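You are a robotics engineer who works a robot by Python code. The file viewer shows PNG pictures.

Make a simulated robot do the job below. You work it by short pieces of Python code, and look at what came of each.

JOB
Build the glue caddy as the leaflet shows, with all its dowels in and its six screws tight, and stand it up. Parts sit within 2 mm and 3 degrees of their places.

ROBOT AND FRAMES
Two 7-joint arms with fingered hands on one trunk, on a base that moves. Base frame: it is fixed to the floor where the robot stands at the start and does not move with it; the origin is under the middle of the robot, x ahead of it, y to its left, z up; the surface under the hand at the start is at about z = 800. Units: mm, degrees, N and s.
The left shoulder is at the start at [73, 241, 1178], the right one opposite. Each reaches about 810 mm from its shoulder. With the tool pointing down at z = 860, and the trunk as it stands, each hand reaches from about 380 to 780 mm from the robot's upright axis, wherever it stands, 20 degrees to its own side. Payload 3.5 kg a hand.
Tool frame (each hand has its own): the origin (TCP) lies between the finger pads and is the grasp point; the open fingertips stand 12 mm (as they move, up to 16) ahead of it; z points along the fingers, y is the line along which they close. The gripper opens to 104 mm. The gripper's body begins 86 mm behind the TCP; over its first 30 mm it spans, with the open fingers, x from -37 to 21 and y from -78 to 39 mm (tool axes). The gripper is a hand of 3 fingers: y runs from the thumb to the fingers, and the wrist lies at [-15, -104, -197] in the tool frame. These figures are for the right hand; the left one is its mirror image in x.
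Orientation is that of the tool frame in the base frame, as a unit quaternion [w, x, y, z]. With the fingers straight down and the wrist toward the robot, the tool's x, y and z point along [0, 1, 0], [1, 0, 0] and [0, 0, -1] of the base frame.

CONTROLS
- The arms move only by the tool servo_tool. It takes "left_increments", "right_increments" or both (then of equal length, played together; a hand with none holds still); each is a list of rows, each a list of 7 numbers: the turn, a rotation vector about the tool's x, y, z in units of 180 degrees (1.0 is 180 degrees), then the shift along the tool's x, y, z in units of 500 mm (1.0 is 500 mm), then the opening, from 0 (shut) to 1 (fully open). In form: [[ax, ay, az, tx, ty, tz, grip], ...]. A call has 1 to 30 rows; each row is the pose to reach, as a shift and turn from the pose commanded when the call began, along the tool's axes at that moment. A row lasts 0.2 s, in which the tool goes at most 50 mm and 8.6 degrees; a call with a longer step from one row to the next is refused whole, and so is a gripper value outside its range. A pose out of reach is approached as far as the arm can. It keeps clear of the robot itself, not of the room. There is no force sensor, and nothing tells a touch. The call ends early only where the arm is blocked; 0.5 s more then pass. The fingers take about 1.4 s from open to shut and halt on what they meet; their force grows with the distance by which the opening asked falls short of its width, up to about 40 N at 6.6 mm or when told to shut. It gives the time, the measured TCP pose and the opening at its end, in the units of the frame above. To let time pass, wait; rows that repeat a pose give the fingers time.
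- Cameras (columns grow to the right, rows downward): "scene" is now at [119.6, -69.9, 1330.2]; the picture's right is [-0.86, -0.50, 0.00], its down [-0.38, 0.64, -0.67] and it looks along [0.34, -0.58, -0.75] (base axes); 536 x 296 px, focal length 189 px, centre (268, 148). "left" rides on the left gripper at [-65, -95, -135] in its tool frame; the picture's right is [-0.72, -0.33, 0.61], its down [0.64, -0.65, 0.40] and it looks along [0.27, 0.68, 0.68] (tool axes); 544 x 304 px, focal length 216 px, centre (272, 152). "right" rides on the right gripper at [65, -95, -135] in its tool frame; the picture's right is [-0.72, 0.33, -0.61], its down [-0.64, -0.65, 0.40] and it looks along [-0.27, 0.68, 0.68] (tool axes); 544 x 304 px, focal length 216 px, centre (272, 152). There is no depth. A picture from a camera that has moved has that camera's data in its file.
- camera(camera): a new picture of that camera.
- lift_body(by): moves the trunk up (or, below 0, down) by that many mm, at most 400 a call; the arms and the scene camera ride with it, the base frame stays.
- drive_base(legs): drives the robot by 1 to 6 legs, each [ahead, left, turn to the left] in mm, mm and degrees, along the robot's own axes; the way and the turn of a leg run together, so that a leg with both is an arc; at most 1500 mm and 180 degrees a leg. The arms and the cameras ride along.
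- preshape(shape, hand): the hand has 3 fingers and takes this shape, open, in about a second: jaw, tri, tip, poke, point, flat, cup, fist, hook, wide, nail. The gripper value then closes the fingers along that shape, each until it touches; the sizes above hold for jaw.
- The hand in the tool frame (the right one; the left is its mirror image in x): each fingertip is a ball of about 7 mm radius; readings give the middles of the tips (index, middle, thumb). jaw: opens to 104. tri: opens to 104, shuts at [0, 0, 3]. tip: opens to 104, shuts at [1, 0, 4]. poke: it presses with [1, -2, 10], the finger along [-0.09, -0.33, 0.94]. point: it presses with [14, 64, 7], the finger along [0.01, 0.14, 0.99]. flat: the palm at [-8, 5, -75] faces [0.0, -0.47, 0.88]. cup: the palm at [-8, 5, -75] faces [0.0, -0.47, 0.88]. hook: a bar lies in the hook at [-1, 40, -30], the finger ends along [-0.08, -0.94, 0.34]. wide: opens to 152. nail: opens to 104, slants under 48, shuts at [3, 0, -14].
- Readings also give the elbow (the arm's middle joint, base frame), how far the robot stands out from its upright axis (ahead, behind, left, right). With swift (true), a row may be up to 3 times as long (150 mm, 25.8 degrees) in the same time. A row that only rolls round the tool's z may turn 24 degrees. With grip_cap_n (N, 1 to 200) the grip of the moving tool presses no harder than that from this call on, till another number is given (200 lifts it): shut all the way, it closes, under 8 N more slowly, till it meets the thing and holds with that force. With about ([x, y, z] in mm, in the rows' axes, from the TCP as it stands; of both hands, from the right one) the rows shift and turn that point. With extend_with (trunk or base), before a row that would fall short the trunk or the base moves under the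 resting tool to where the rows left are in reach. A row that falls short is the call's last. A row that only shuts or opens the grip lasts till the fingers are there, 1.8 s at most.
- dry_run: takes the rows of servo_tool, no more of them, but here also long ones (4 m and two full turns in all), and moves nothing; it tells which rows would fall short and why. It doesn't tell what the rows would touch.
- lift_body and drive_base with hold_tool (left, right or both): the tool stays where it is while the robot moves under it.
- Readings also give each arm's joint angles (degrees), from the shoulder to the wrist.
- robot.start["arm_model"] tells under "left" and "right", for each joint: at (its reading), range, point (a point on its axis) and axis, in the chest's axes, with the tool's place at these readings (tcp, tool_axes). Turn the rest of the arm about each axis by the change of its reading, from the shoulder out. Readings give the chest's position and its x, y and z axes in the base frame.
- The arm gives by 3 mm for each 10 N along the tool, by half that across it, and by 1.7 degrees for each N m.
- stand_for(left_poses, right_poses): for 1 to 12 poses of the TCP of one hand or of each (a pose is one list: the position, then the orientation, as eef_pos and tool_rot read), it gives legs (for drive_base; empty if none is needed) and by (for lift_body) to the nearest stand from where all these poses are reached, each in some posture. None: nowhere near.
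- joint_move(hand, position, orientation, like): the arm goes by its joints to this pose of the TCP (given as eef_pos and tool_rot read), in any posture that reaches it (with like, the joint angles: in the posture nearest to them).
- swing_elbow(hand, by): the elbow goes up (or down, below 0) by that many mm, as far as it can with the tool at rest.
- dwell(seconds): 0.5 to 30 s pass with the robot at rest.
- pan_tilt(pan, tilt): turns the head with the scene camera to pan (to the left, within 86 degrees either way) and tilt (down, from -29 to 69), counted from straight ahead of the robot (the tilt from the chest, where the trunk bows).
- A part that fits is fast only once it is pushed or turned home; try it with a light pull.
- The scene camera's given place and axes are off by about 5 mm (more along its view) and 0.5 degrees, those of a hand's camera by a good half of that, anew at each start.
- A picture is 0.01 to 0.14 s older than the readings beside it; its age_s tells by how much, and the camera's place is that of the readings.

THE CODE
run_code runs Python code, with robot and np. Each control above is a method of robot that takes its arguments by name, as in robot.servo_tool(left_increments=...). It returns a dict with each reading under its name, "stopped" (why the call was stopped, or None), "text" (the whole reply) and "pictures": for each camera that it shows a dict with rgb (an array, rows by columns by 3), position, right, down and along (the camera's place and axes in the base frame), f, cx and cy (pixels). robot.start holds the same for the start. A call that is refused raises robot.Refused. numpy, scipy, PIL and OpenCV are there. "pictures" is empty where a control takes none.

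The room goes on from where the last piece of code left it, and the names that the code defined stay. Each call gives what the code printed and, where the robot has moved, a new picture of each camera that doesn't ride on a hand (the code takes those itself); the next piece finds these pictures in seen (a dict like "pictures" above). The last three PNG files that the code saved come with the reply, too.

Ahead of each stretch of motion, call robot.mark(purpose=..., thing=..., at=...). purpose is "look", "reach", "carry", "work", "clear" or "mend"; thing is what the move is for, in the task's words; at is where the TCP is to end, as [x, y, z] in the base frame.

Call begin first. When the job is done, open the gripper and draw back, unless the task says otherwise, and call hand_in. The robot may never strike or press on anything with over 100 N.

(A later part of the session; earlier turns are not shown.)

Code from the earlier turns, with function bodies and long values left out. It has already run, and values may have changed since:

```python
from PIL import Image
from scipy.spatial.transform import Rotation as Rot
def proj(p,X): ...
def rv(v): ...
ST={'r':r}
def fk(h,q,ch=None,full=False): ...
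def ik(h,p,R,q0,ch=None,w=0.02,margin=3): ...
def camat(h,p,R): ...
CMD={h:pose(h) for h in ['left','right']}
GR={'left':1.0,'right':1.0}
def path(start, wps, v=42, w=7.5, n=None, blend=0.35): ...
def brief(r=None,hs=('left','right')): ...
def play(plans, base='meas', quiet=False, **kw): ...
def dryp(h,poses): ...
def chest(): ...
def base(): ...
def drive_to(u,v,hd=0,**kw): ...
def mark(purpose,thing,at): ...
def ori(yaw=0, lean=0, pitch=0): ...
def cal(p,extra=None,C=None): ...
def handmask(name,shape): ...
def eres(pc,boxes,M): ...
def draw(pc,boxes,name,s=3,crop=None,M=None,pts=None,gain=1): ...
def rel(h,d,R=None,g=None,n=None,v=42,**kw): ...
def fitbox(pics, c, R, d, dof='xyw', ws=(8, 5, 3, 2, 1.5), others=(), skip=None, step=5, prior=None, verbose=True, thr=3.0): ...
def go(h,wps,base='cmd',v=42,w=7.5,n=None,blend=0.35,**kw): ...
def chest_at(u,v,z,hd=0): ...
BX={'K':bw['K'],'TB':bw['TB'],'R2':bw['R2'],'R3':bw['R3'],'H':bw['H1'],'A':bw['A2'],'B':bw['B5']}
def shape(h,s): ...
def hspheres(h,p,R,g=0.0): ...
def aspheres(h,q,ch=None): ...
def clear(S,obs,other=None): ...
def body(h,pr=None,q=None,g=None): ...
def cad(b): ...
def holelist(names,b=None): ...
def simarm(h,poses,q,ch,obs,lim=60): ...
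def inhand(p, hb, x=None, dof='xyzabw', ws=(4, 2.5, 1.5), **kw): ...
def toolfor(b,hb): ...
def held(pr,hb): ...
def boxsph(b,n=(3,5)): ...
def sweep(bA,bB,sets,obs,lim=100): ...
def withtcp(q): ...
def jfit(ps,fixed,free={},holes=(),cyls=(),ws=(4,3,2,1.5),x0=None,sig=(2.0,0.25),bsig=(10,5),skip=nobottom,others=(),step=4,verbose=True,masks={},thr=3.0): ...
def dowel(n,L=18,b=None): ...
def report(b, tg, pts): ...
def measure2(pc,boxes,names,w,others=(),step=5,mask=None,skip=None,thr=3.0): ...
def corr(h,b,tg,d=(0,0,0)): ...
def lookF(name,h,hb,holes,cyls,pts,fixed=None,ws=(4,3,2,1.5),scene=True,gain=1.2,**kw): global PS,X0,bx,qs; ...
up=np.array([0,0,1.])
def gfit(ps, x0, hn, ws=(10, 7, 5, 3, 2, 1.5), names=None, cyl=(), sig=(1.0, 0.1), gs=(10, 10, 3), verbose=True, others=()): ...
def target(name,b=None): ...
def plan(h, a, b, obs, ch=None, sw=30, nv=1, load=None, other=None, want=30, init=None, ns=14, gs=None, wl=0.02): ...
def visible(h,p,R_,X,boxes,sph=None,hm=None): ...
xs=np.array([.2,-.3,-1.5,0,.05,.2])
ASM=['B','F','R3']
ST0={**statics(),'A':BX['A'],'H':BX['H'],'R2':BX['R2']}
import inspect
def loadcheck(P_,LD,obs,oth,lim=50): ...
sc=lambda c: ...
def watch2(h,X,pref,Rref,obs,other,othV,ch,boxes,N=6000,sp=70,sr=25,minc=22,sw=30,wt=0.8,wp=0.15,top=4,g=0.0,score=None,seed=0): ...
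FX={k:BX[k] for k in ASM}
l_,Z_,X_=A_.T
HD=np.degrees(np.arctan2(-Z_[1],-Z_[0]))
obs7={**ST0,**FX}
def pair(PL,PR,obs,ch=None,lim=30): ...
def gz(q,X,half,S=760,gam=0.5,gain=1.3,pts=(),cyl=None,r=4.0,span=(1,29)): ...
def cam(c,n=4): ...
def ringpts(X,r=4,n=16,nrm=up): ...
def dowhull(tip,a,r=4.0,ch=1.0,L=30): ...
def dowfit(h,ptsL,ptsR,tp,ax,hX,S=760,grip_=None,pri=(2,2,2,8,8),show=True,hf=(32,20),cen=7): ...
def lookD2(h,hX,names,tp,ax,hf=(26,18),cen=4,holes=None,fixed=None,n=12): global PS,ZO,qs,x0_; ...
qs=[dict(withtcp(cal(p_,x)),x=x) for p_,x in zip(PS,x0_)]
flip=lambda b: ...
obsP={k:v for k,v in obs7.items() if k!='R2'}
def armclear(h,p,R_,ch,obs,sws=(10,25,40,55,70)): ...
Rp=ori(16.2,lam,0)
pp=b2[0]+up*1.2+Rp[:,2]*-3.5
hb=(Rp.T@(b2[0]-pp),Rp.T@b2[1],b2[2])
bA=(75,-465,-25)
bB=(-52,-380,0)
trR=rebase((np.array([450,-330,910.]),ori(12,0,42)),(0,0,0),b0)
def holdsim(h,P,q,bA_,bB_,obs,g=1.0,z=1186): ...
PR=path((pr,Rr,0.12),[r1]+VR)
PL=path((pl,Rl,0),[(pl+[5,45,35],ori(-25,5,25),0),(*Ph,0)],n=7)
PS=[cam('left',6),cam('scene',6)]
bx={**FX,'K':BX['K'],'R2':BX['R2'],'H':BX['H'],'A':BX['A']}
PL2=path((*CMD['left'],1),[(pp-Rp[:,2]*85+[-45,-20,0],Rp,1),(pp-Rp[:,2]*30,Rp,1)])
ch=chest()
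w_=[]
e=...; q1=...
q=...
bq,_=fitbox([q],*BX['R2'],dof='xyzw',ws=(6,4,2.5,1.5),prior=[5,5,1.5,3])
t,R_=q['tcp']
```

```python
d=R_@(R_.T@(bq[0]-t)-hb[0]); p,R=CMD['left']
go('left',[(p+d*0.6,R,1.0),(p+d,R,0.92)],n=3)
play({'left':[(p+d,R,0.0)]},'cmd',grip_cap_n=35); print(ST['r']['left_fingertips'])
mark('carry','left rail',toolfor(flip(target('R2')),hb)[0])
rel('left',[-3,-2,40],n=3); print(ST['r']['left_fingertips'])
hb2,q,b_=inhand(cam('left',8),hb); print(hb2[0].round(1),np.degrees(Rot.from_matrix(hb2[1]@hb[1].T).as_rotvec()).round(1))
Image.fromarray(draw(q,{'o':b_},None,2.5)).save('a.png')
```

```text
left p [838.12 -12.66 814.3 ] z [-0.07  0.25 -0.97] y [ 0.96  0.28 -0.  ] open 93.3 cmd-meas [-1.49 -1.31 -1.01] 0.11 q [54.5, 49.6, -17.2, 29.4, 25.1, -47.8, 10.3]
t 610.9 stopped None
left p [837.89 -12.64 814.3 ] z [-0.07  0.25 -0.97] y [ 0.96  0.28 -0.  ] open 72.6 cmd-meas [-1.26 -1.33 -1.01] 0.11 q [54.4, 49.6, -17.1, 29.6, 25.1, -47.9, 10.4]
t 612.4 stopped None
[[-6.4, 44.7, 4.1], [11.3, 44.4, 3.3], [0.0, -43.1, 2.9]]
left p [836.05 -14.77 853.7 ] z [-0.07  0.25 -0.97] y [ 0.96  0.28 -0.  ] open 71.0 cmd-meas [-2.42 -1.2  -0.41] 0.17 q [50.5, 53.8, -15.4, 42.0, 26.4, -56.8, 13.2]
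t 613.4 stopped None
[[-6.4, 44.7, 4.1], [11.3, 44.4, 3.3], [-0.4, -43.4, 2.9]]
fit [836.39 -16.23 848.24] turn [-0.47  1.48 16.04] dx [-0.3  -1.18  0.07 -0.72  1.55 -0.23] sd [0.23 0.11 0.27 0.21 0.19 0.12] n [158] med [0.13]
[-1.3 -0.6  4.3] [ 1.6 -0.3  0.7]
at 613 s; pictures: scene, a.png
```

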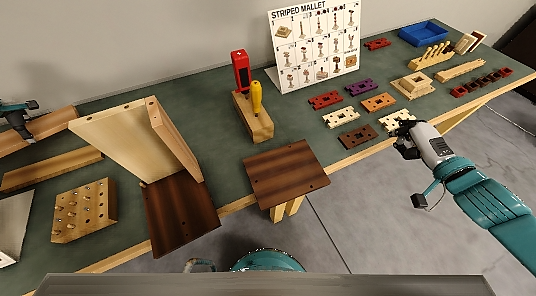

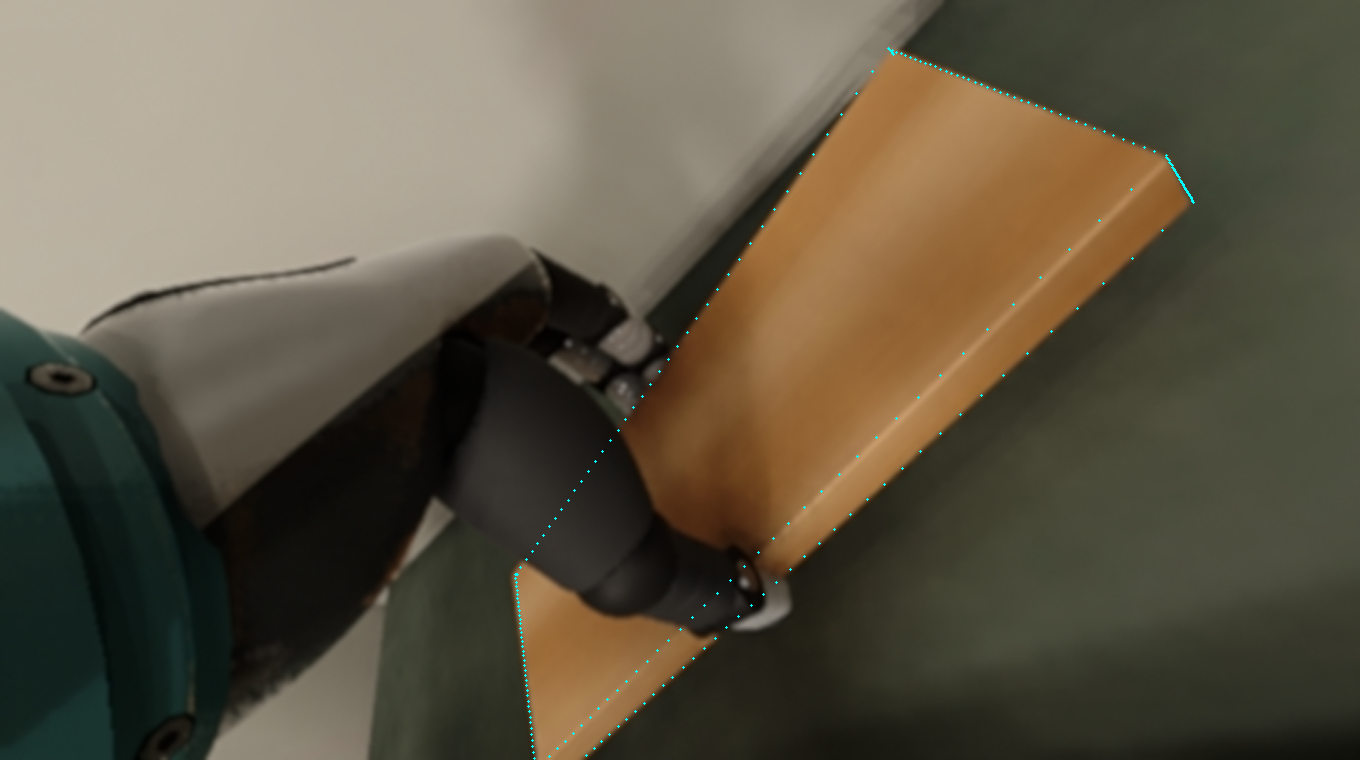

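```python
hb=hb2; LD=boxsph(hb); ch=chest(); q1=np.array(ST['r']['left_joint angles']); b0=(*base()[0][:2],base()[1])
Ph2=(np.array([610,-175,985.]),ori(3,-25,0))
PL3=path((*CMD['left'],0.7),[(np.array([770,-110,920.]),ori(10,12,0),0.7),(*Ph2,0.7)]); q1=simarm('left',PL3,q1,ch,obsP); loadcheck(PL3,LD,obsP,None); dryp('left',PL3)
q1=holdsim('left',Ph2,q1,b0,bB,obsP)
qr=np.array(ST['r']['right_joint angles']); sweep(b0,bB,{'right':body('right')},obs7)
tg=flip(target('R2')); pT,RT_=toolfor(tg,hb); chB=chest_at(bB[0],bB[1],1186,bB[2])
pre=(pT+up*30+l_*25,RT_); V=plan('left',(*Ph2,0.7),(*pre,0.7),obsP,ch=chB,nv=1,load=LD,want=30); PL4=path((*Ph2,0.7),V+[(pT+up*27+l_*3,RT_,0.7)]); q2=simarm('left',PL4,q1,chB,obsP); loadcheck(PL4,LD,obsP,None)
```

```text
n 10 err 0.0 jm 21 [ -8.  41.  56. 123.  65. -92.  26.] sw 35 elbow [290. -69. 974.] {'leaflet': (32, 0)}
load {'table': (46, 0), 'Kp': (47, 9), 'H': (40, 0), 'F': (43, 9)}
every row is in reach
left fingertips at the last pose, as now bent (base frame): [[540.0, -408.0, 983.0], [546.0, -393.0, 976.0], [460.0, -375.0, 981.0]]
hold [ 60.  23. -20.  78.  43. -79.  29.] jm 22 err 0.0 sw 30 [ 256.  -32. 1031.] {}
{('right', 'table'): 94, ('right', 'A'): 76}
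via [([531.0, -247.0, 1017.0], 23)] viol 0.2
 n 10 err 0.0 jm 34 [ 24.  11.  -4. 102.  63. -55.  37.] sw 13 elbow [126. -86. 906.] {}
load {'table': (39, 9), 'Kp': (30, 3), 'B': (21, 9), 'F': (1, 9)}
at 613 s; pictures: scene
```

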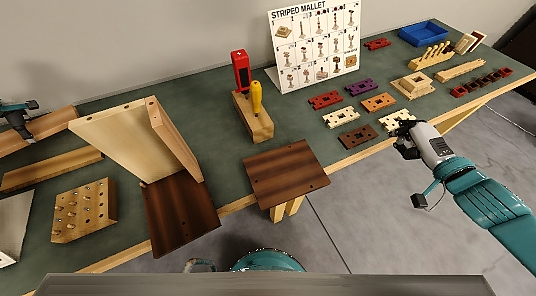

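```python
play({'left':[(x[0],x[1],0.0) for x in PL3]},'cmd')
drive_to(*bB,hold_tool='left'); brief(ST['r'],('left','right')); print(ST['r']['left_fingertips'])
PS=[cam('left',6),cam('right',6),cam('scene',6)]
hb2,q,b_=inhand(PS[0],hb); print(hb2[0].round(1),np.degrees(Rot.from_matrix(hb2[1]@hb[1].T).as_rotvec()).round(1))
bx={**FX,'K':BX['K'],'R2':b_,'H':BX['H'],'A':BX['A']}
Image.fromarray(np.vstack([draw(q,bx,None,2.5)[:,:1340],draw(cal(PS[2],xs),bx,None,2.5)])).save('a.png')
```

```text
left p [ 611.87 -173.33  983.2 ] z [ 0.02 -0.41 -0.91] y [1.   0.05 0.  ] open 70.4 cmd-meas [-1.87 -1.67  1.8 ] 0.48 q [-14.1, 44.0, 56.8, 122.5, 67.9, -86.3, 28.5]
t 615.9 stopped None
base T (array([ -48.12, -382.37,    0.  ]), -0.29999999999999716) stopped None
left p [ 612.31 -174.98  983.5 ] z [ 0.02 -0.42 -0.91] y [ 1.    0.06 -0.  ] open 70.0 cmd-meas [0. 0. 0.] 0.0 q [62.0, 28.6, -28.1, 79.4, 48.9, -74.7, 33.4]
right p [ 399.26 -710.41  910.4 ] z [ 0.66  0.14 -0.74] y [0.73 0.15 0.67] open 0.1 cmd-meas [0. 0. 0.] 0.0 q [-27.6, 51.2, 10.6, 129.4, -5.1, -14.9, 53.2]
t 620.2 stopped None
[[-6.9, 43.1, 3.9], [11.3, 44.4, 3.3], [3.2, -43.6, 2.5]]
fit [ 617.69 -181.62  977.6 ] turn [-37.24   1.09   2.16] dx [ 3.64 -2.65 -2.65  2.87  0.72 -0.33] sd [0.36 0.38 0.18 0.27 0.3  0.37] n [118] med [0.39]
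[-2.8  2.9  7.9] [0.6 2.9 0.1]
at 620 s; pictures: scene, a.png
```

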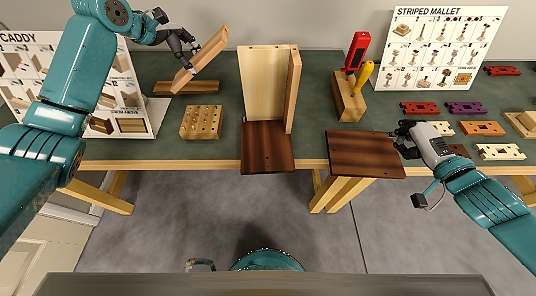

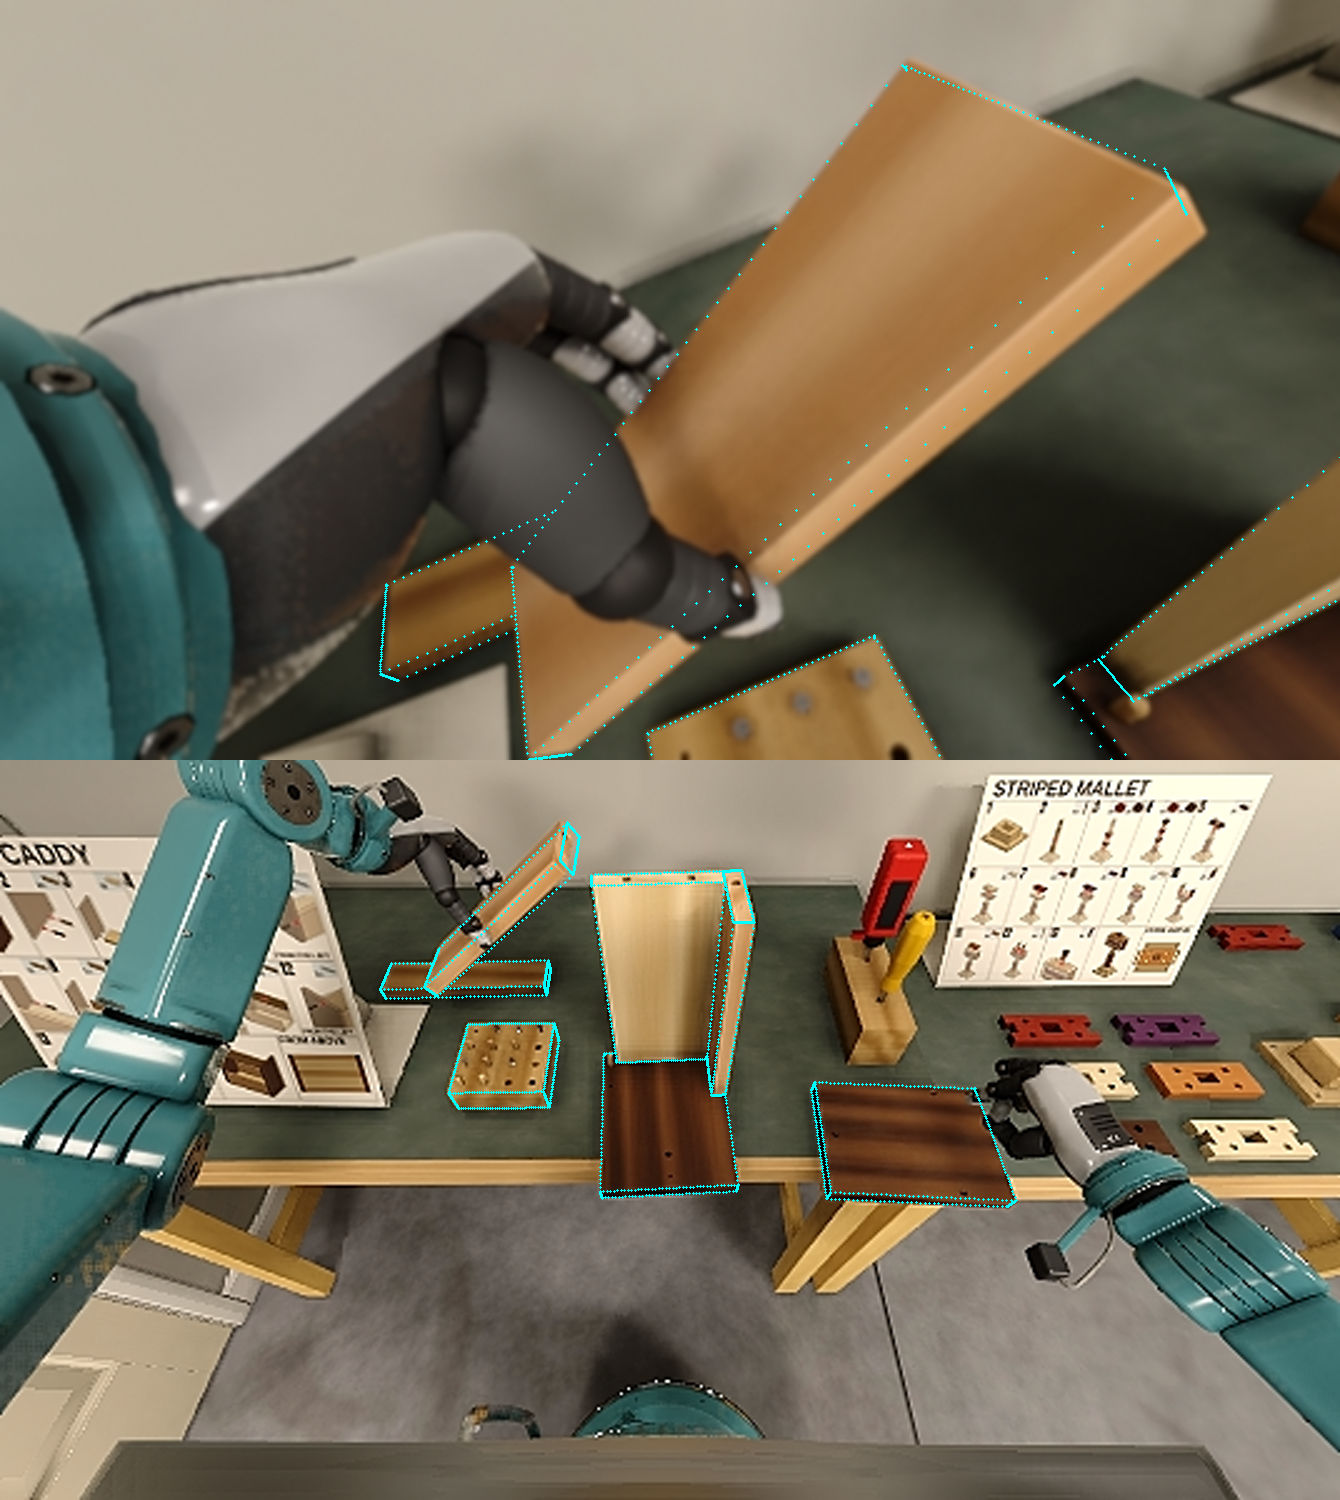

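```python
res=gfit(PS[2:],[xs],[],ws=(4,3,2,1.5),sig=(2,0.15),gs=(0.3,0.3,0.1)); xs=res[0]; print(xs)
t,R_=withtcp(q)['tcp']
best_=None
for rz in (-4,0,4):
  for ry in (-3,3):
    h0=(hb[0]+[0,-1,0],rv([0,ry,rz])@hb[1],hb[2]); b0_=held((t,R_),h0)
    b_,Ms=fitbox([q,cal(PS[2],xs)],*b0_,dof='xyzabw',ws=(9,6,4,2.5,1.5),prior=[4,4,4,5,5,5],verbose=False); e=np.abs(eres(q,{'o':b_},Ms[0])); sc_=(e<0.5).sum()
    print(rz,ry,sc_,(R_.T@(b_[0]-t)).round(1),np.degrees(Rot.from_matrix(R_.T@b_[1]@hb[1].T).as_rotvec()).round(1))
    if best_ is None or sc_>best_[0]: best_=(sc_,b_)
b_=best_[1]; hb2=(R_.T@(b_[0]-t),R_.T@b_[1],hb[2])
Image.fromarray(draw(q,{'o':b_},None,2.5)).save('a.png')
```

```text
assembly moved [-0.06 -0.71 -0.04] now [ 443.52 -380.68  809.2 ] [  0.   -0.  -87.1]
[-0.09 -0.52 -1.5  -0.04  0.05  0.2 ]
-4 -3 31 [ 0.9 -4.5  6.1] [ 3.1  1.2 -3.9]
-4 3 138 [ 0.5 -2.   2.8] [0.5 2.5 1.7]
0 -3 139 [-0.4 -1.   4.9] [0.3 1.  2.4]
0 3 139 [-0.4 -1.   4.9] [0.3 1.1 2.4]
4 -3 139 [-0.4 -1.   4.9] [0.3 1.  2.4]
4 3 139 [-0.4 -1.   4.9] [0.3 1.1 2.4]
at 620 s; pictures: a.png
```

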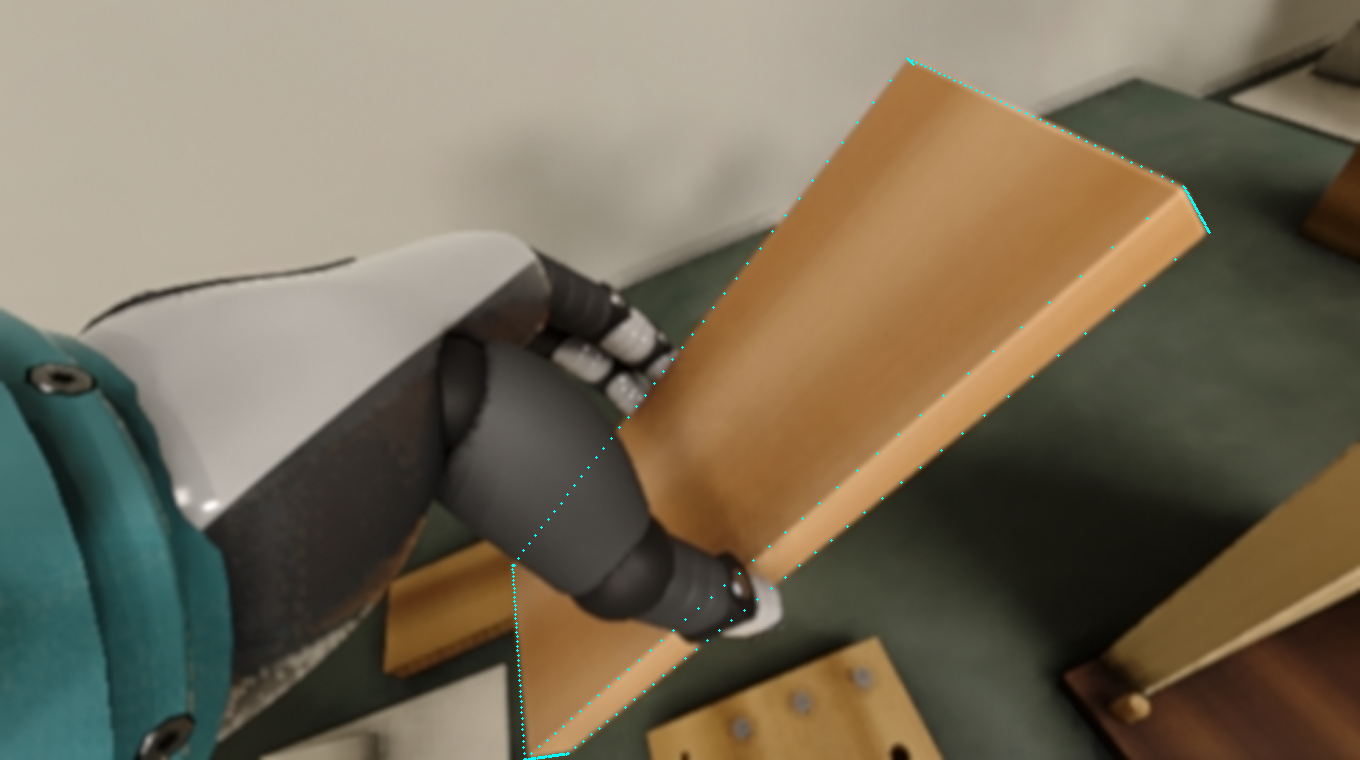

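```python
hb=hb2; LD=boxsph(hb); O_,A_=cad(BX['B']); l_,Z_,X_=A_.T; FX={k:BX[k] for k in ASM}; cL=O_+A_@[71,20,0]; obsP={**{k:v for k,v in ST0.items() if k!='R2'},**FX}
_target=target
def target(name,b=None):
    O_,A_=cad(b or BX['B']); l_,Z_,X_=A_.T
    if name=='F': return O_+A_@[0,9,125],np.array([-l_,X_,Z_]).T,(124,250,18)
    if name=='R3': return O_+A_@[-71,40,125],np.array([-Z_,X_,-l_]).T,(80,250,18)
    if name=='R2': return O_+A_@[71,40,125],np.array([-Z_,-X_,l_]).T,(80,250,18)
tg=target('R2'); pT,RT_=toolfor(tg,hb); print(pT,RT_[:,2])
WR=(O_+A_@[1,72,46],ori(HD+33,0,30)); print(visible('right',*WR,[cL+up*20,cL+up*35,cL+Z_*60+up*30,cL],list(FX.values()))[0],camat('right',*WR)['position'],proj(camat('right',*WR),cL+up*20))
pl,Rl=CMD['left']; pr,Rr=CMD['right']
pre=(pT+up*36+l_*40,RT_); V=plan('left',(pl,Rl,0.7),(*pre,0.7),obsP,nv=1,load=LD,want=32); PL4=path((pl,Rl,0.7),V+[(pT+up*30+l_*14,RT_,0.7)])
VR=plan('right',(pr,Rr,0),(*WR,0),obsP,nv=1,want=30,init=[(np.array([400,-450,900.]),ori(28,0,35),0)]); PR4=path((pr,Rr,0),VR,n=len(PL4))
pair(PL4,PR4,obsP); loadcheck(PL4,LD,obsP,hspheres('right',*WR)); dryp('left',PL4); dryp('right',PR4)
```

```text
[ 505.35 -301.51  943.96] [ 0.08 -0.97 -0.25]
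[ True  True  True  True] [ 316.39 -412.29  934.07] [231.31 155.15]
via [([546.0, -262.0, 1023.0], 21)] viol 0.5
via [([403.0, -398.0, 901.0], 5)] viol 0.1
apart [447, 445, 399, 347, 296, 246, 198, 145, 98, 69, 67] ikerr 0.0 jm 39 36 {('L', 'F'): (17, 9), ('R', 'R3'): (21, 10)}
load {'table': (42, 9), 'Kp': (34, 3), 'B': (25, 9), 'F': (12, 9)}
every row is in reach
left fingertips at the last pose, as now bent (base frame): [[403.0, -471.0, 978.0], [406.0, -467.0, 960.0], [320.0, -444.0, 972.0]]
every row is in reach
right fingertips at the last pose, as now bent (base frame): [[306.0, -525.0, 862.0], [282.0, -542.0, 904.0], [281.0, -527.0, 898.0]]
at 620 s; pictures: scene
```

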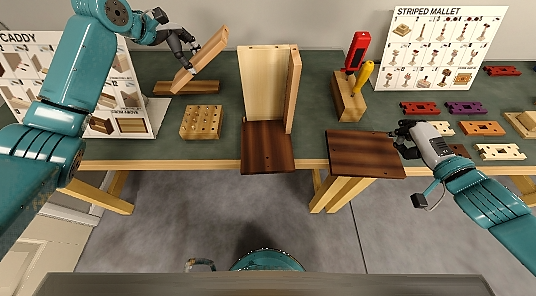

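```python
play({'left':[(x[0],x[1],0.0) for x in PL4],'right':PR4},'cmd'); print(ST['r']['left_fingertips'])
RP2=[np.array([20,125.,0]),np.array([-18,125.,0]),np.array([20,-125.,0])]
X0=[np.zeros(6),np.zeros(6),xs]
hb2=lookF('R2','left',hb,holelist(['sL','h','sh']),[dowel('cL',20)],RP2,fixed=FX,ws=(9,6,4,3,2,1.5),verbose=True)
```

```text
left p [ 506.   -286.23  974.1 ] z [ 0.08 -0.97 -0.24] y [ 0.99  0.09 -0.04] open 68.6 cmd-meas [-1.36 -1.3  -0.14] 0.21 q [23.8, 18.7, -8.3, 104.4, 66.5, -50.7, 43.5]
right p [ 476.35 -378.95  865.4 ] z [ 0.4   0.3  -0.87] y [0.7  0.51 0.5 ] open 0.1 cmd-meas [ 0.07  0.95 -1.2 ] 0.24 q [31.8, 20.7, -47.2, 108.0, 10.1, -43.4, 23.4]
t 622.9 stopped None
[[-6.4, 43.9, 3.9], [11.0, 44.4, 4.4], [0.0, -43.6, 2.8]]
left [ 2.35 -0.9  -1.71 -0.28  0.14  0.45] [(221, 0.15), 0, 0]
right [-0.79  0.53 -2.62 -0.08  0.42  0.35] [(293, 0.17), (4, 0.06), (5, 0.36)]
scene [ 0.91 -1.56 -0.05 -0.09  0.01  0.13] [(202, 0.26), 0, 0]
R2 sd [0.29 0.22 0.25 0.08 0.1  0.15]
offsets [[-4.53, 13.82, 31.92], [-4.47, 12.48, 33.28], [4.48, 14.35, 31.8]] tilt [-0.09  2.06  2.03]
in hand [-0.6  0.1  0.5] [-2.  -0.4 -2.8] cmd-true [ 0.1  0.  -2.1]
at 623 s; pictures: scene, a.png
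```

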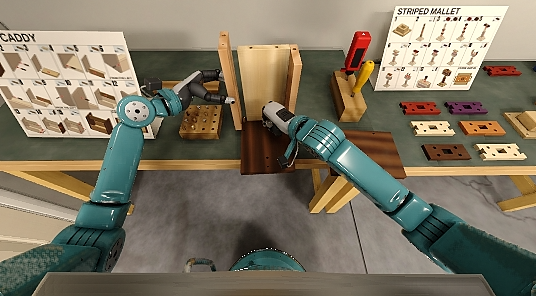

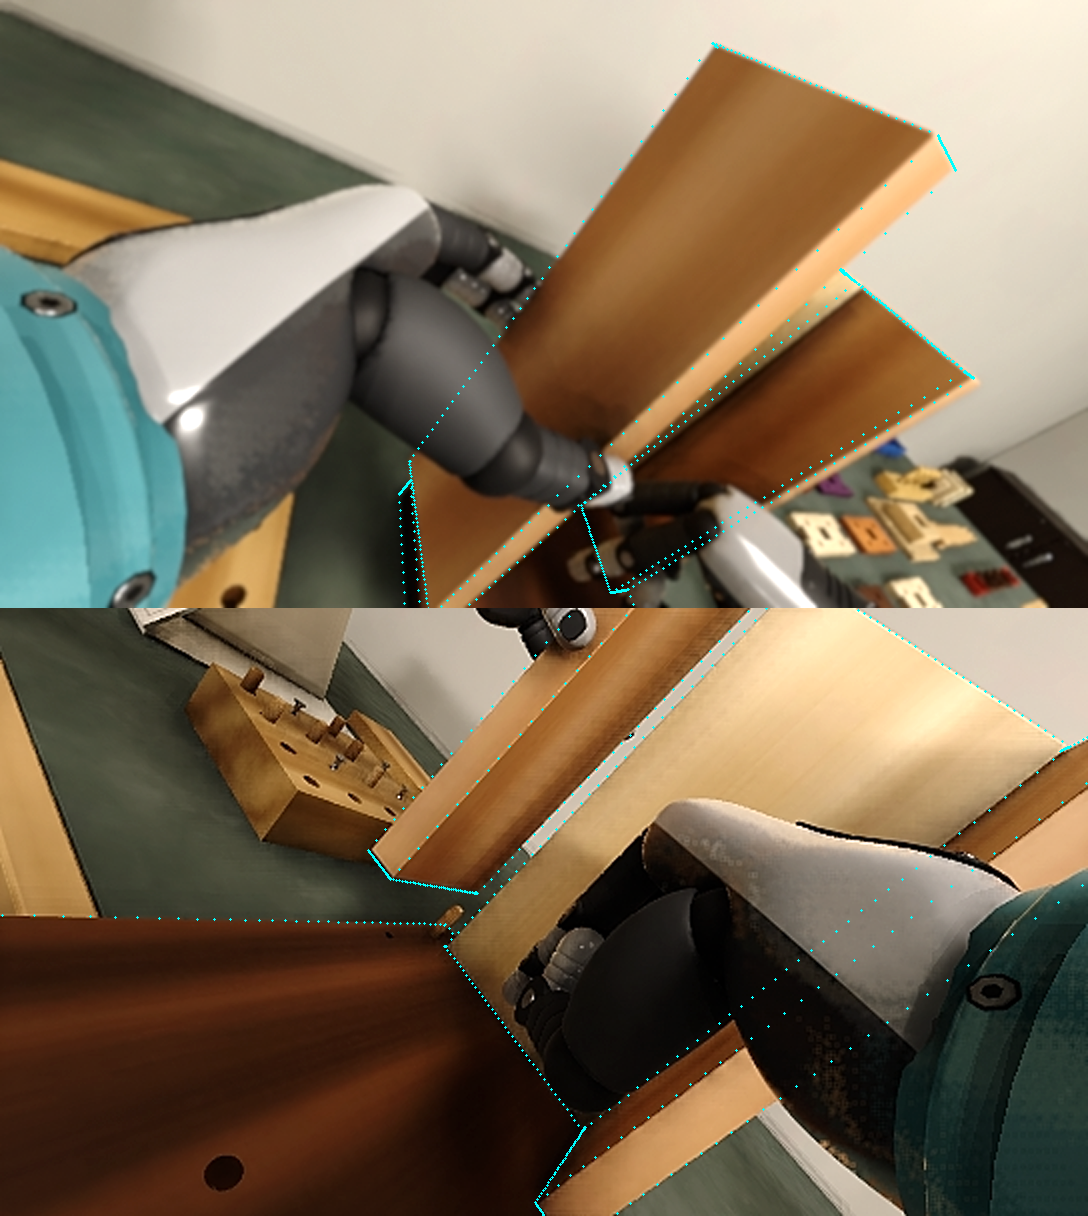

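```python
hb=hb2; tg=target('R2'); pc,Rc=corr('left',bx['R2'],tg,d=up*23.5+l_*1.2)
go('left',[(pc+l_*3+up*3,Rc,0.0),(pc,Rc,0.0)],n=3)
hb2=lookF('R2','left',hb,holelist(['sL','h','sh']),[dowel('cL',20)],RP2,fixed=FX,ws=(4,3,2,1.5),verbose=True)
Z=[gz(qs[1],cL+up*20+Z_*20,45,gam=0.7,gain=1.3,pts=[cL+up*20,bx['R2'][0]+bx['R2'][1]@RP2[0]]),gz(qs[2],tg[0]+up*150,22,gam=1,gain=1)]
Image.fromarray(np.hstack([z[0] for z in Z])).save('b.png')
```

```text
left p [ 505.36 -299.28  964.3 ] z [ 0.06 -0.97 -0.25] y [ 1.    0.06 -0.01] open 68.6 cmd-meas [ 0.16 -0.43  0.62] 0.18 q [24.2, 17.6, -9.8, 101.8, 69.1, -49.0, 37.8]
t 623.9 stopped None
left [ 2.34 -1.18 -1.99 -0.04  0.26  0.69] [(202, 0.14), (2, 0.18), 0]
right [-0.16  0.79 -2.63  0.05  0.27  0.16] [(249, 0.16), (4, 0.16), (3, 0.04)]
scene [ 1.11 -0.7  -0.43 -0.01 -0.01  0.04] [(181, 0.25), 0, 0]
R2 sd [0.2  0.18 0.23 0.09 0.09 0.26]
offsets [[0.05, 0.98, 24.6], [0.07, 0.88, 24.42], [-1.05, 1.03, 24.65]] tilt [-0.02 -0.26  0.15]
in hand [ 0.  -0.1 -0. ] [-0.2  0.1 -0. ] cmd-true [ 0.5  0.3 -3.1]
at 624 s; pictures: scene, a.png, b.png
```

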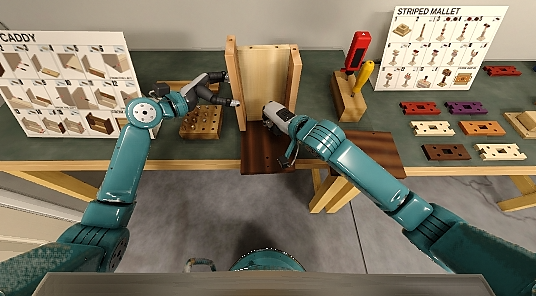

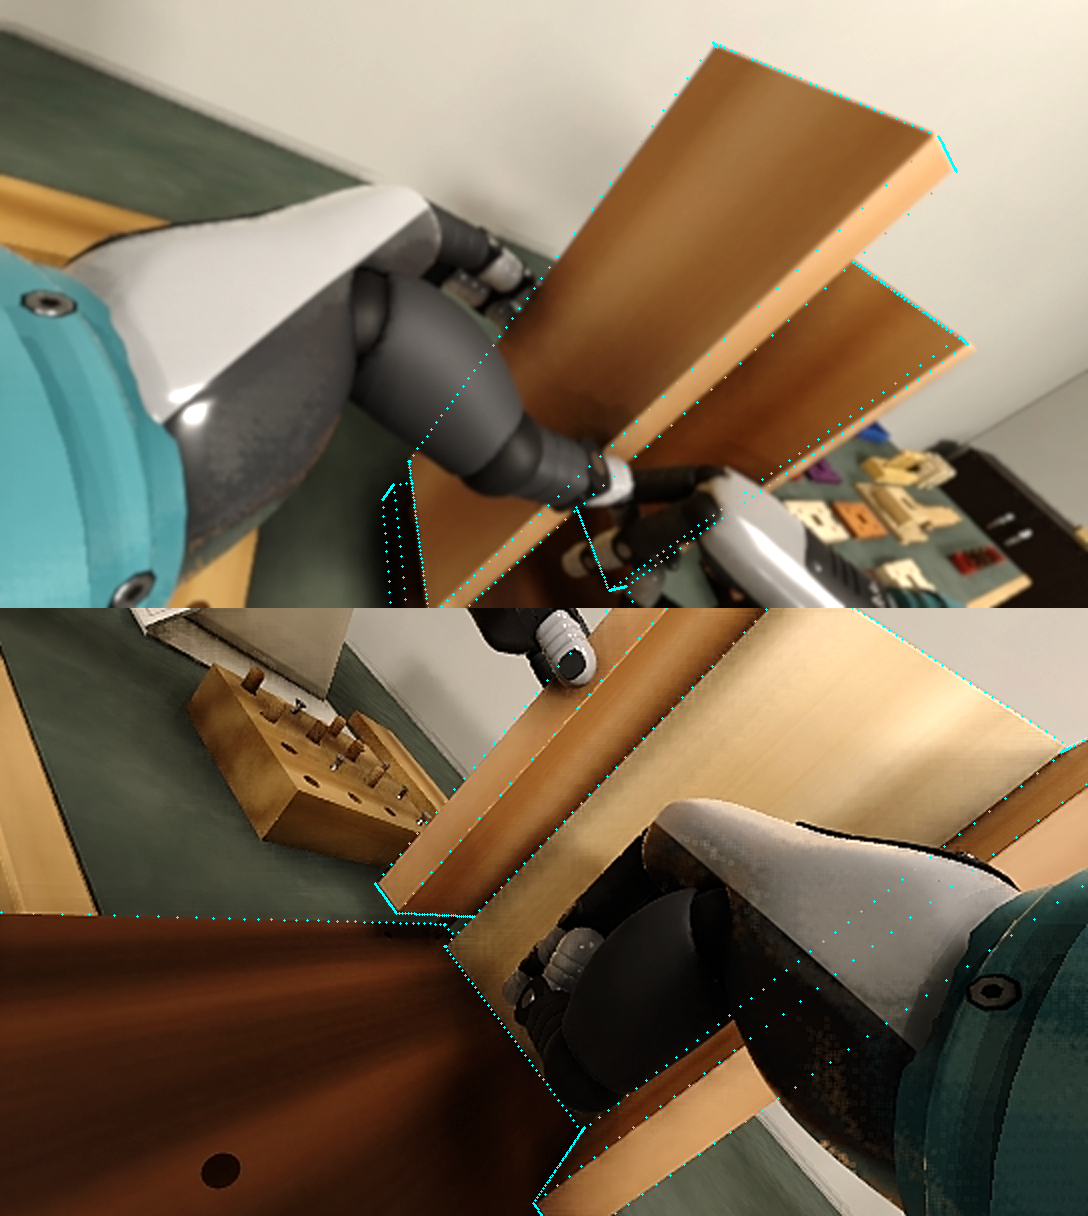

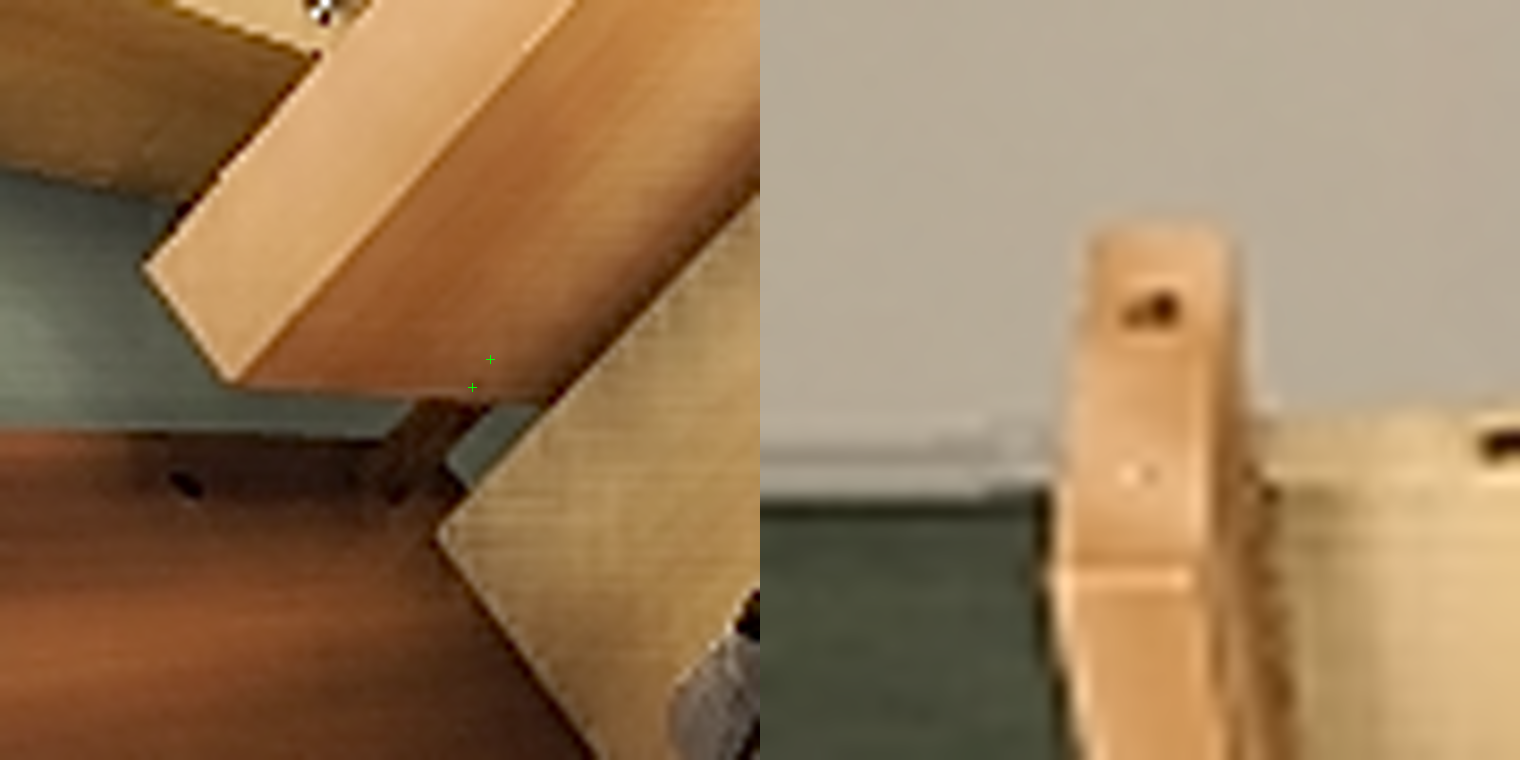

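```python
hb=hb2; pc,Rc=corr('left',bx['R2'],tg,d=up*22+l_*0.3)
mark('work','left rail',pc-up*20)
play({'left':[(pc,Rc,0.0),(pc-up*2.5,Rc,0.0),(pc-up*5,Rc,0.0),(pc-up*8,Rc,0.0)]},'cmd'); print(ST['r']['left_fingertips'])
hb2=lookF('R2','left',hb,holelist(['sL','h','sh']),[],RP2,fixed=FX,ws=(4,3,2,1.5),verbose=False)
Image.fromarray(gz(qs[1],cL+up*20+Z_*20,45,gam=0.7,gain=1.3,pts=[cL+up*20,bx['R2'][0]+bx['R2'][1]@RP2[0]])[0]).save('b.png')
```

```text
left p [ 505.6  -300.69  957.2 ] z [ 0.06 -0.97 -0.24] y [1.   0.06 0.  ] open 68.0 cmd-meas [ 0.44  0.35 -2.81] 0.91 q [23.6, 17.2, -10.0, 100.5, 70.4, -47.7, 35.3]
t 625.2 stopped None
[[-6.2, 43.0, 4.0], [11.0, 44.4, 4.4], [-2.8, -43.9, 3.1]]
offsets [[-3.02, -0.79, 17.52], [-2.99, -1.43, 17.94], [-0.2, -0.05, 17.58]] tilt [-0.17  0.64  0.96]
in hand [-2.  -0.2  0.1] [-0.2  0.2 -1.1] cmd-true [ 2.   0.9 -5. ]
at 625 s; pictures: scene, a.png, b.png
```

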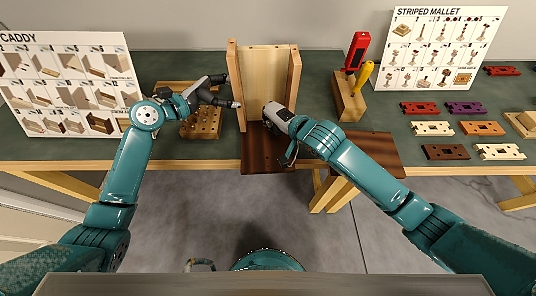

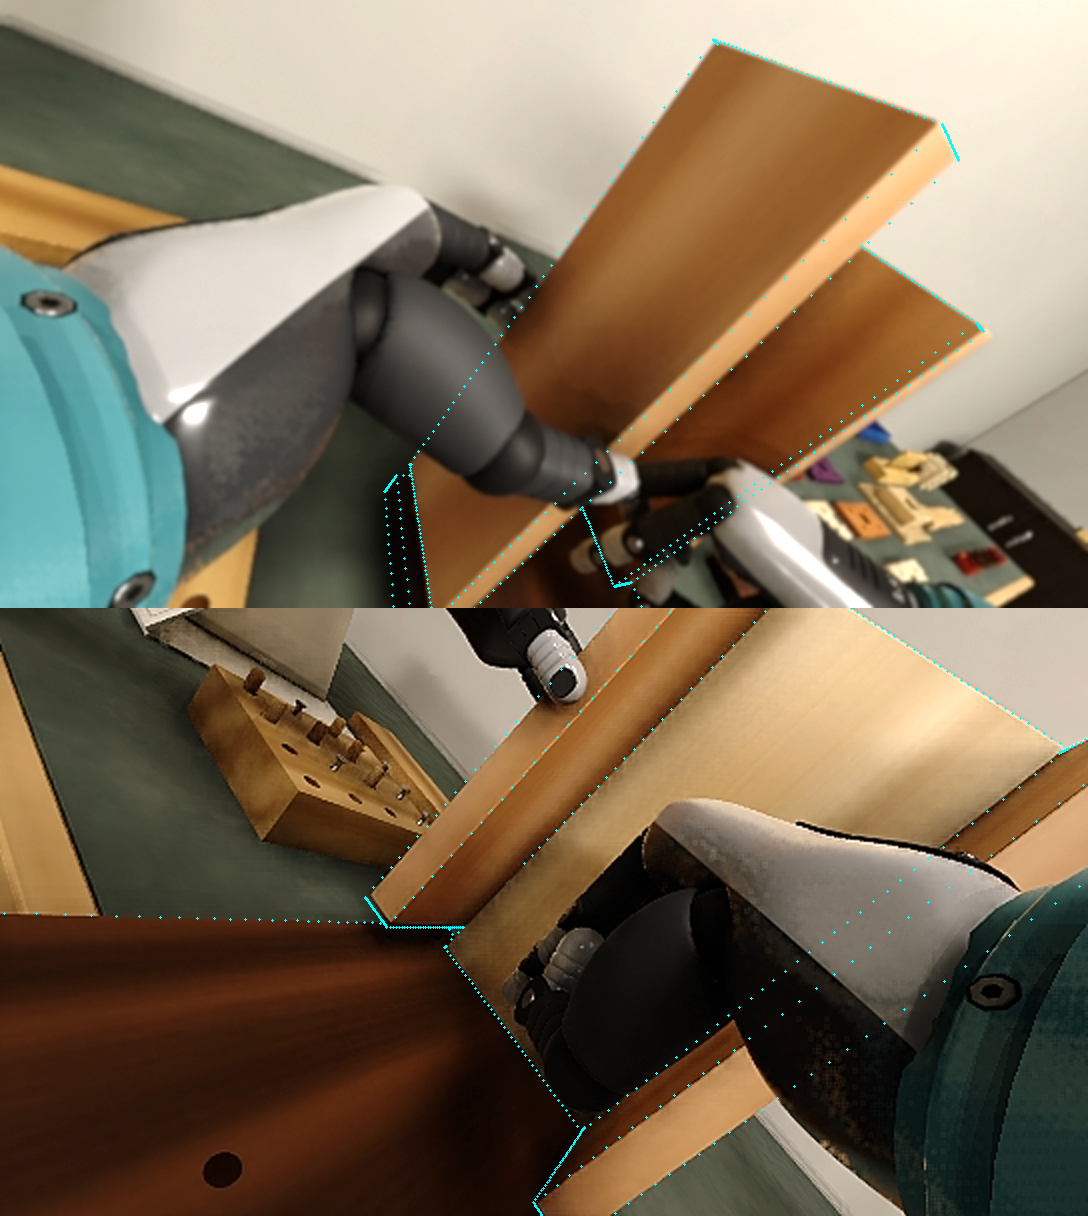

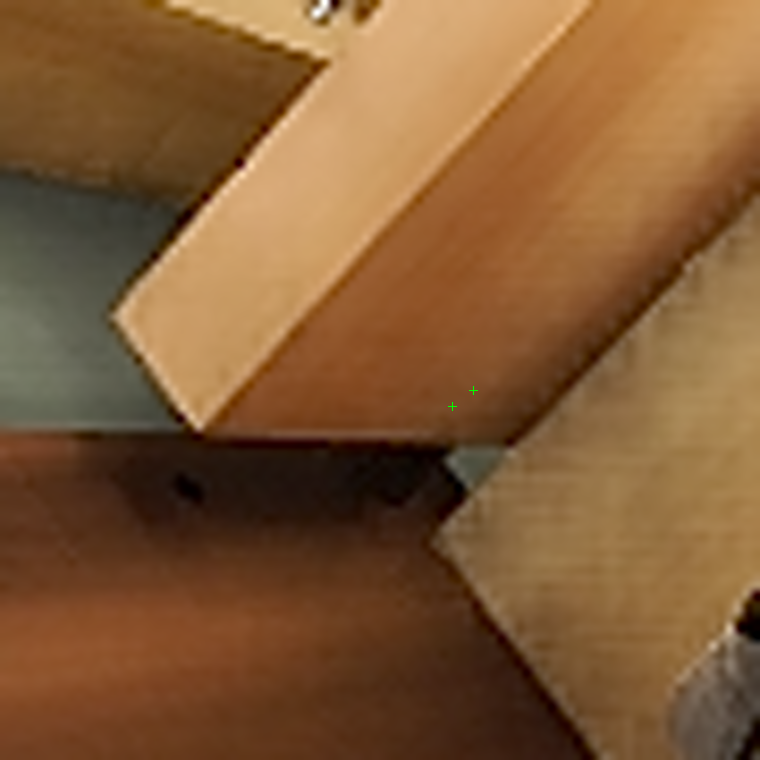

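```python
PS=[cam('left',12),cam('right',12),cam('scene',12)]
out=[]
for x0l in (np.zeros(6),np.array([0,0,-1,0,0,-0.3]),np.array([-2,0,0,0,0,0.]),np.array([0,2,0,0,0,0.]),np.array([0,-2,0,0,0,0.])):
    b=held(withtcp(cal(PS[0],x0l))['tcp'],hb2)
    qs,bx=jfit(PS,FX,{'R2':b},holes=holelist(['sL','h','sh']),ws=(2.5,2,1.5),x0=[x0l,X0[1],X0[2]],sig=(1.5,0.15),verbose=False)
    M=measure2(qs[0],bx,['R3','F','B'],1.5,(),step=4,skip=None,mask=handmask('left',PS[0]['rgb'].shape)); e=eres(qs[0],bx,M)
    print(qs[0]['x'].round(2),len(e),(np.abs(e)<0.4).sum()); report(bx['R2'],tg,RP2); out.append((qs,bx))
qs,bx=out[0]
Image.fromarray(np.hstack([draw(qs[0],bx,None,5,(360,100,510,260)),draw(qs[0],bx,None,8,(170,204,250,304),gain=3)])).save('a.png')
```

```text
[ 0.54 -2.97 -1.28 -0.08 -0.09  0.18] 94 70
offsets [[-0.03, 1.36, 17.58], [0.01, 0.73, 18.01], [2.91, 1.87, 17.65]] tilt [-0.12  0.66  0.94]
[ 0.54 -2.97 -1.28 -0.08 -0.09  0.18] 94 70
offsets [[-0.03, 1.36, 17.58], [0.01, 0.73, 18.01], [2.91, 1.87, 17.65]] tilt [-0.12  0.66  0.94]
[ 0.51 -2.91 -1.32 -0.08 -0.09  0.15] 97 70
offsets [[-0.09, 1.38, 17.55], [-0.05, 0.72, 17.99], [2.91, 1.89, 17.63]] tilt [-0.12  0.68  0.99]
[ 1.36  1.65 -0.96 -0.18  0.09  0.07] 52 45
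offsets [[-3.69, -1.59, 14.62], [-3.65, -2.07, 15.09], [-0.47, -0.07, 14.68]] tilt [-0.35  0.73  0.72]
[ 0.48 -2.89 -1.33 -0.06 -0.08  0.17] 95 72
offsets [[-0.02, 1.43, 17.57], [0.02, 0.77, 18.0], [2.9, 1.91, 17.64]] tilt [-0.11  0.66  1.  ]
at 625 s; pictures: a.png
```

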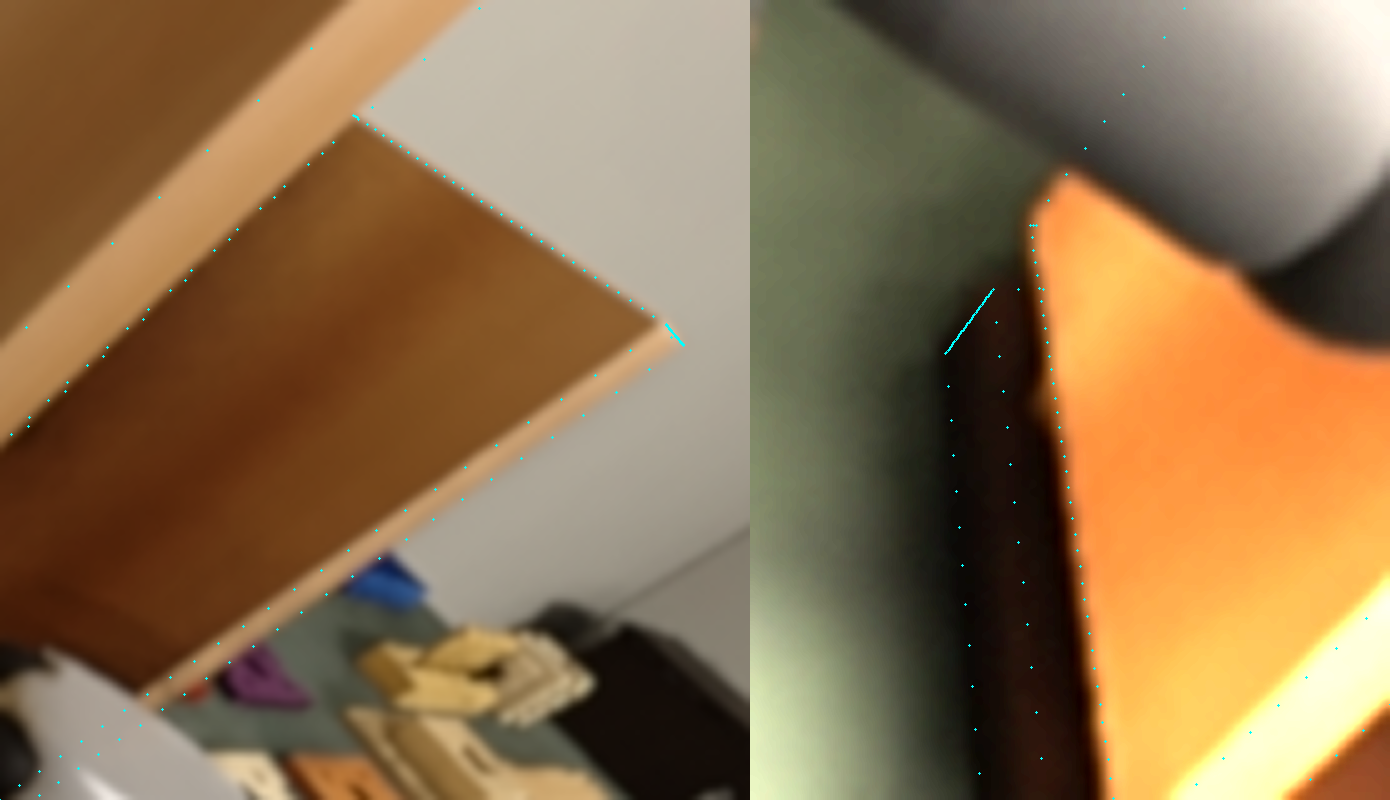

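```python
X0=[q['x'] for q in qs]; t,R_=qs[0]['tcp']; hb=(R_.T@(bx['R2'][0]-t),R_.T@bx['R2'][1],hb[2])
pc,Rc=corr('left',bx['R2'],tg,d=up*17.6+l_*0.0); print((pc-CMD['left'][0]).round(1))
play({'left':[(pc+up*1.0,Rc,0.0),(pc,Rc,0.0),(pc-up*2,Rc,0.0)]},'cmd'); print(ST['r']['left_fingertips'])
hb2=lookF('R2','left',hb,holelist(['sL','h','sh']),[],RP2,fixed=FX,ws=(2.5,2,1.5),verbose=True)
Image.fromarray(gz(qs[1],cL+up*20+Z_*20,45,gam=0.7,gain=1.3,pts=[cL+up*20,bx['R2'][0]+bx['R2'][1]@RP2[0]])[0]).save('b.png')
```

```text
[-1.2 -1.3 -0.2]
left p [ 504.86 -300.45  955.9 ] z [ 0.05 -0.97 -0.25] y [1.   0.05 0.01] open 68.0 cmd-meas [-0.05 -1.24 -3.75] 0.64 q [23.9, 17.4, -10.1, 99.9, 71.7, -47.9, 33.6]
t 626.1 stopped None
[[-6.2, 43.0, 4.0], [11.0, 44.4, 4.4], [-2.8, -43.9, 3.1]]
left [ 0.57 -2.26 -0.63 -0.16 -0.1   0.13] [(201, 0.15), 0, 0]
right [ 1.12  0.06 -2.05  0.11  0.28  0.16] [(252, 0.16), (4, 0.15), 0]
scene [-0.14  0.67 -2.18  0.07  0.11 -0.04] [(193, 0.21), 0, 0]
R2 sd [0.27 0.23 0.21 0.08 0.09 0.27]
offsets [[-0.1, 1.19, 17.35], [-0.07, 1.02, 17.61], [1.75, 1.55, 17.45]] tilt [-0.09  0.41  0.25]
in hand [-0.   0.  -0.1] [-0.1 -0.3 -0.3] cmd-true [-1.8 -2.4 -7.1]
at 626 s; pictures: scene, a.png, b.png
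```

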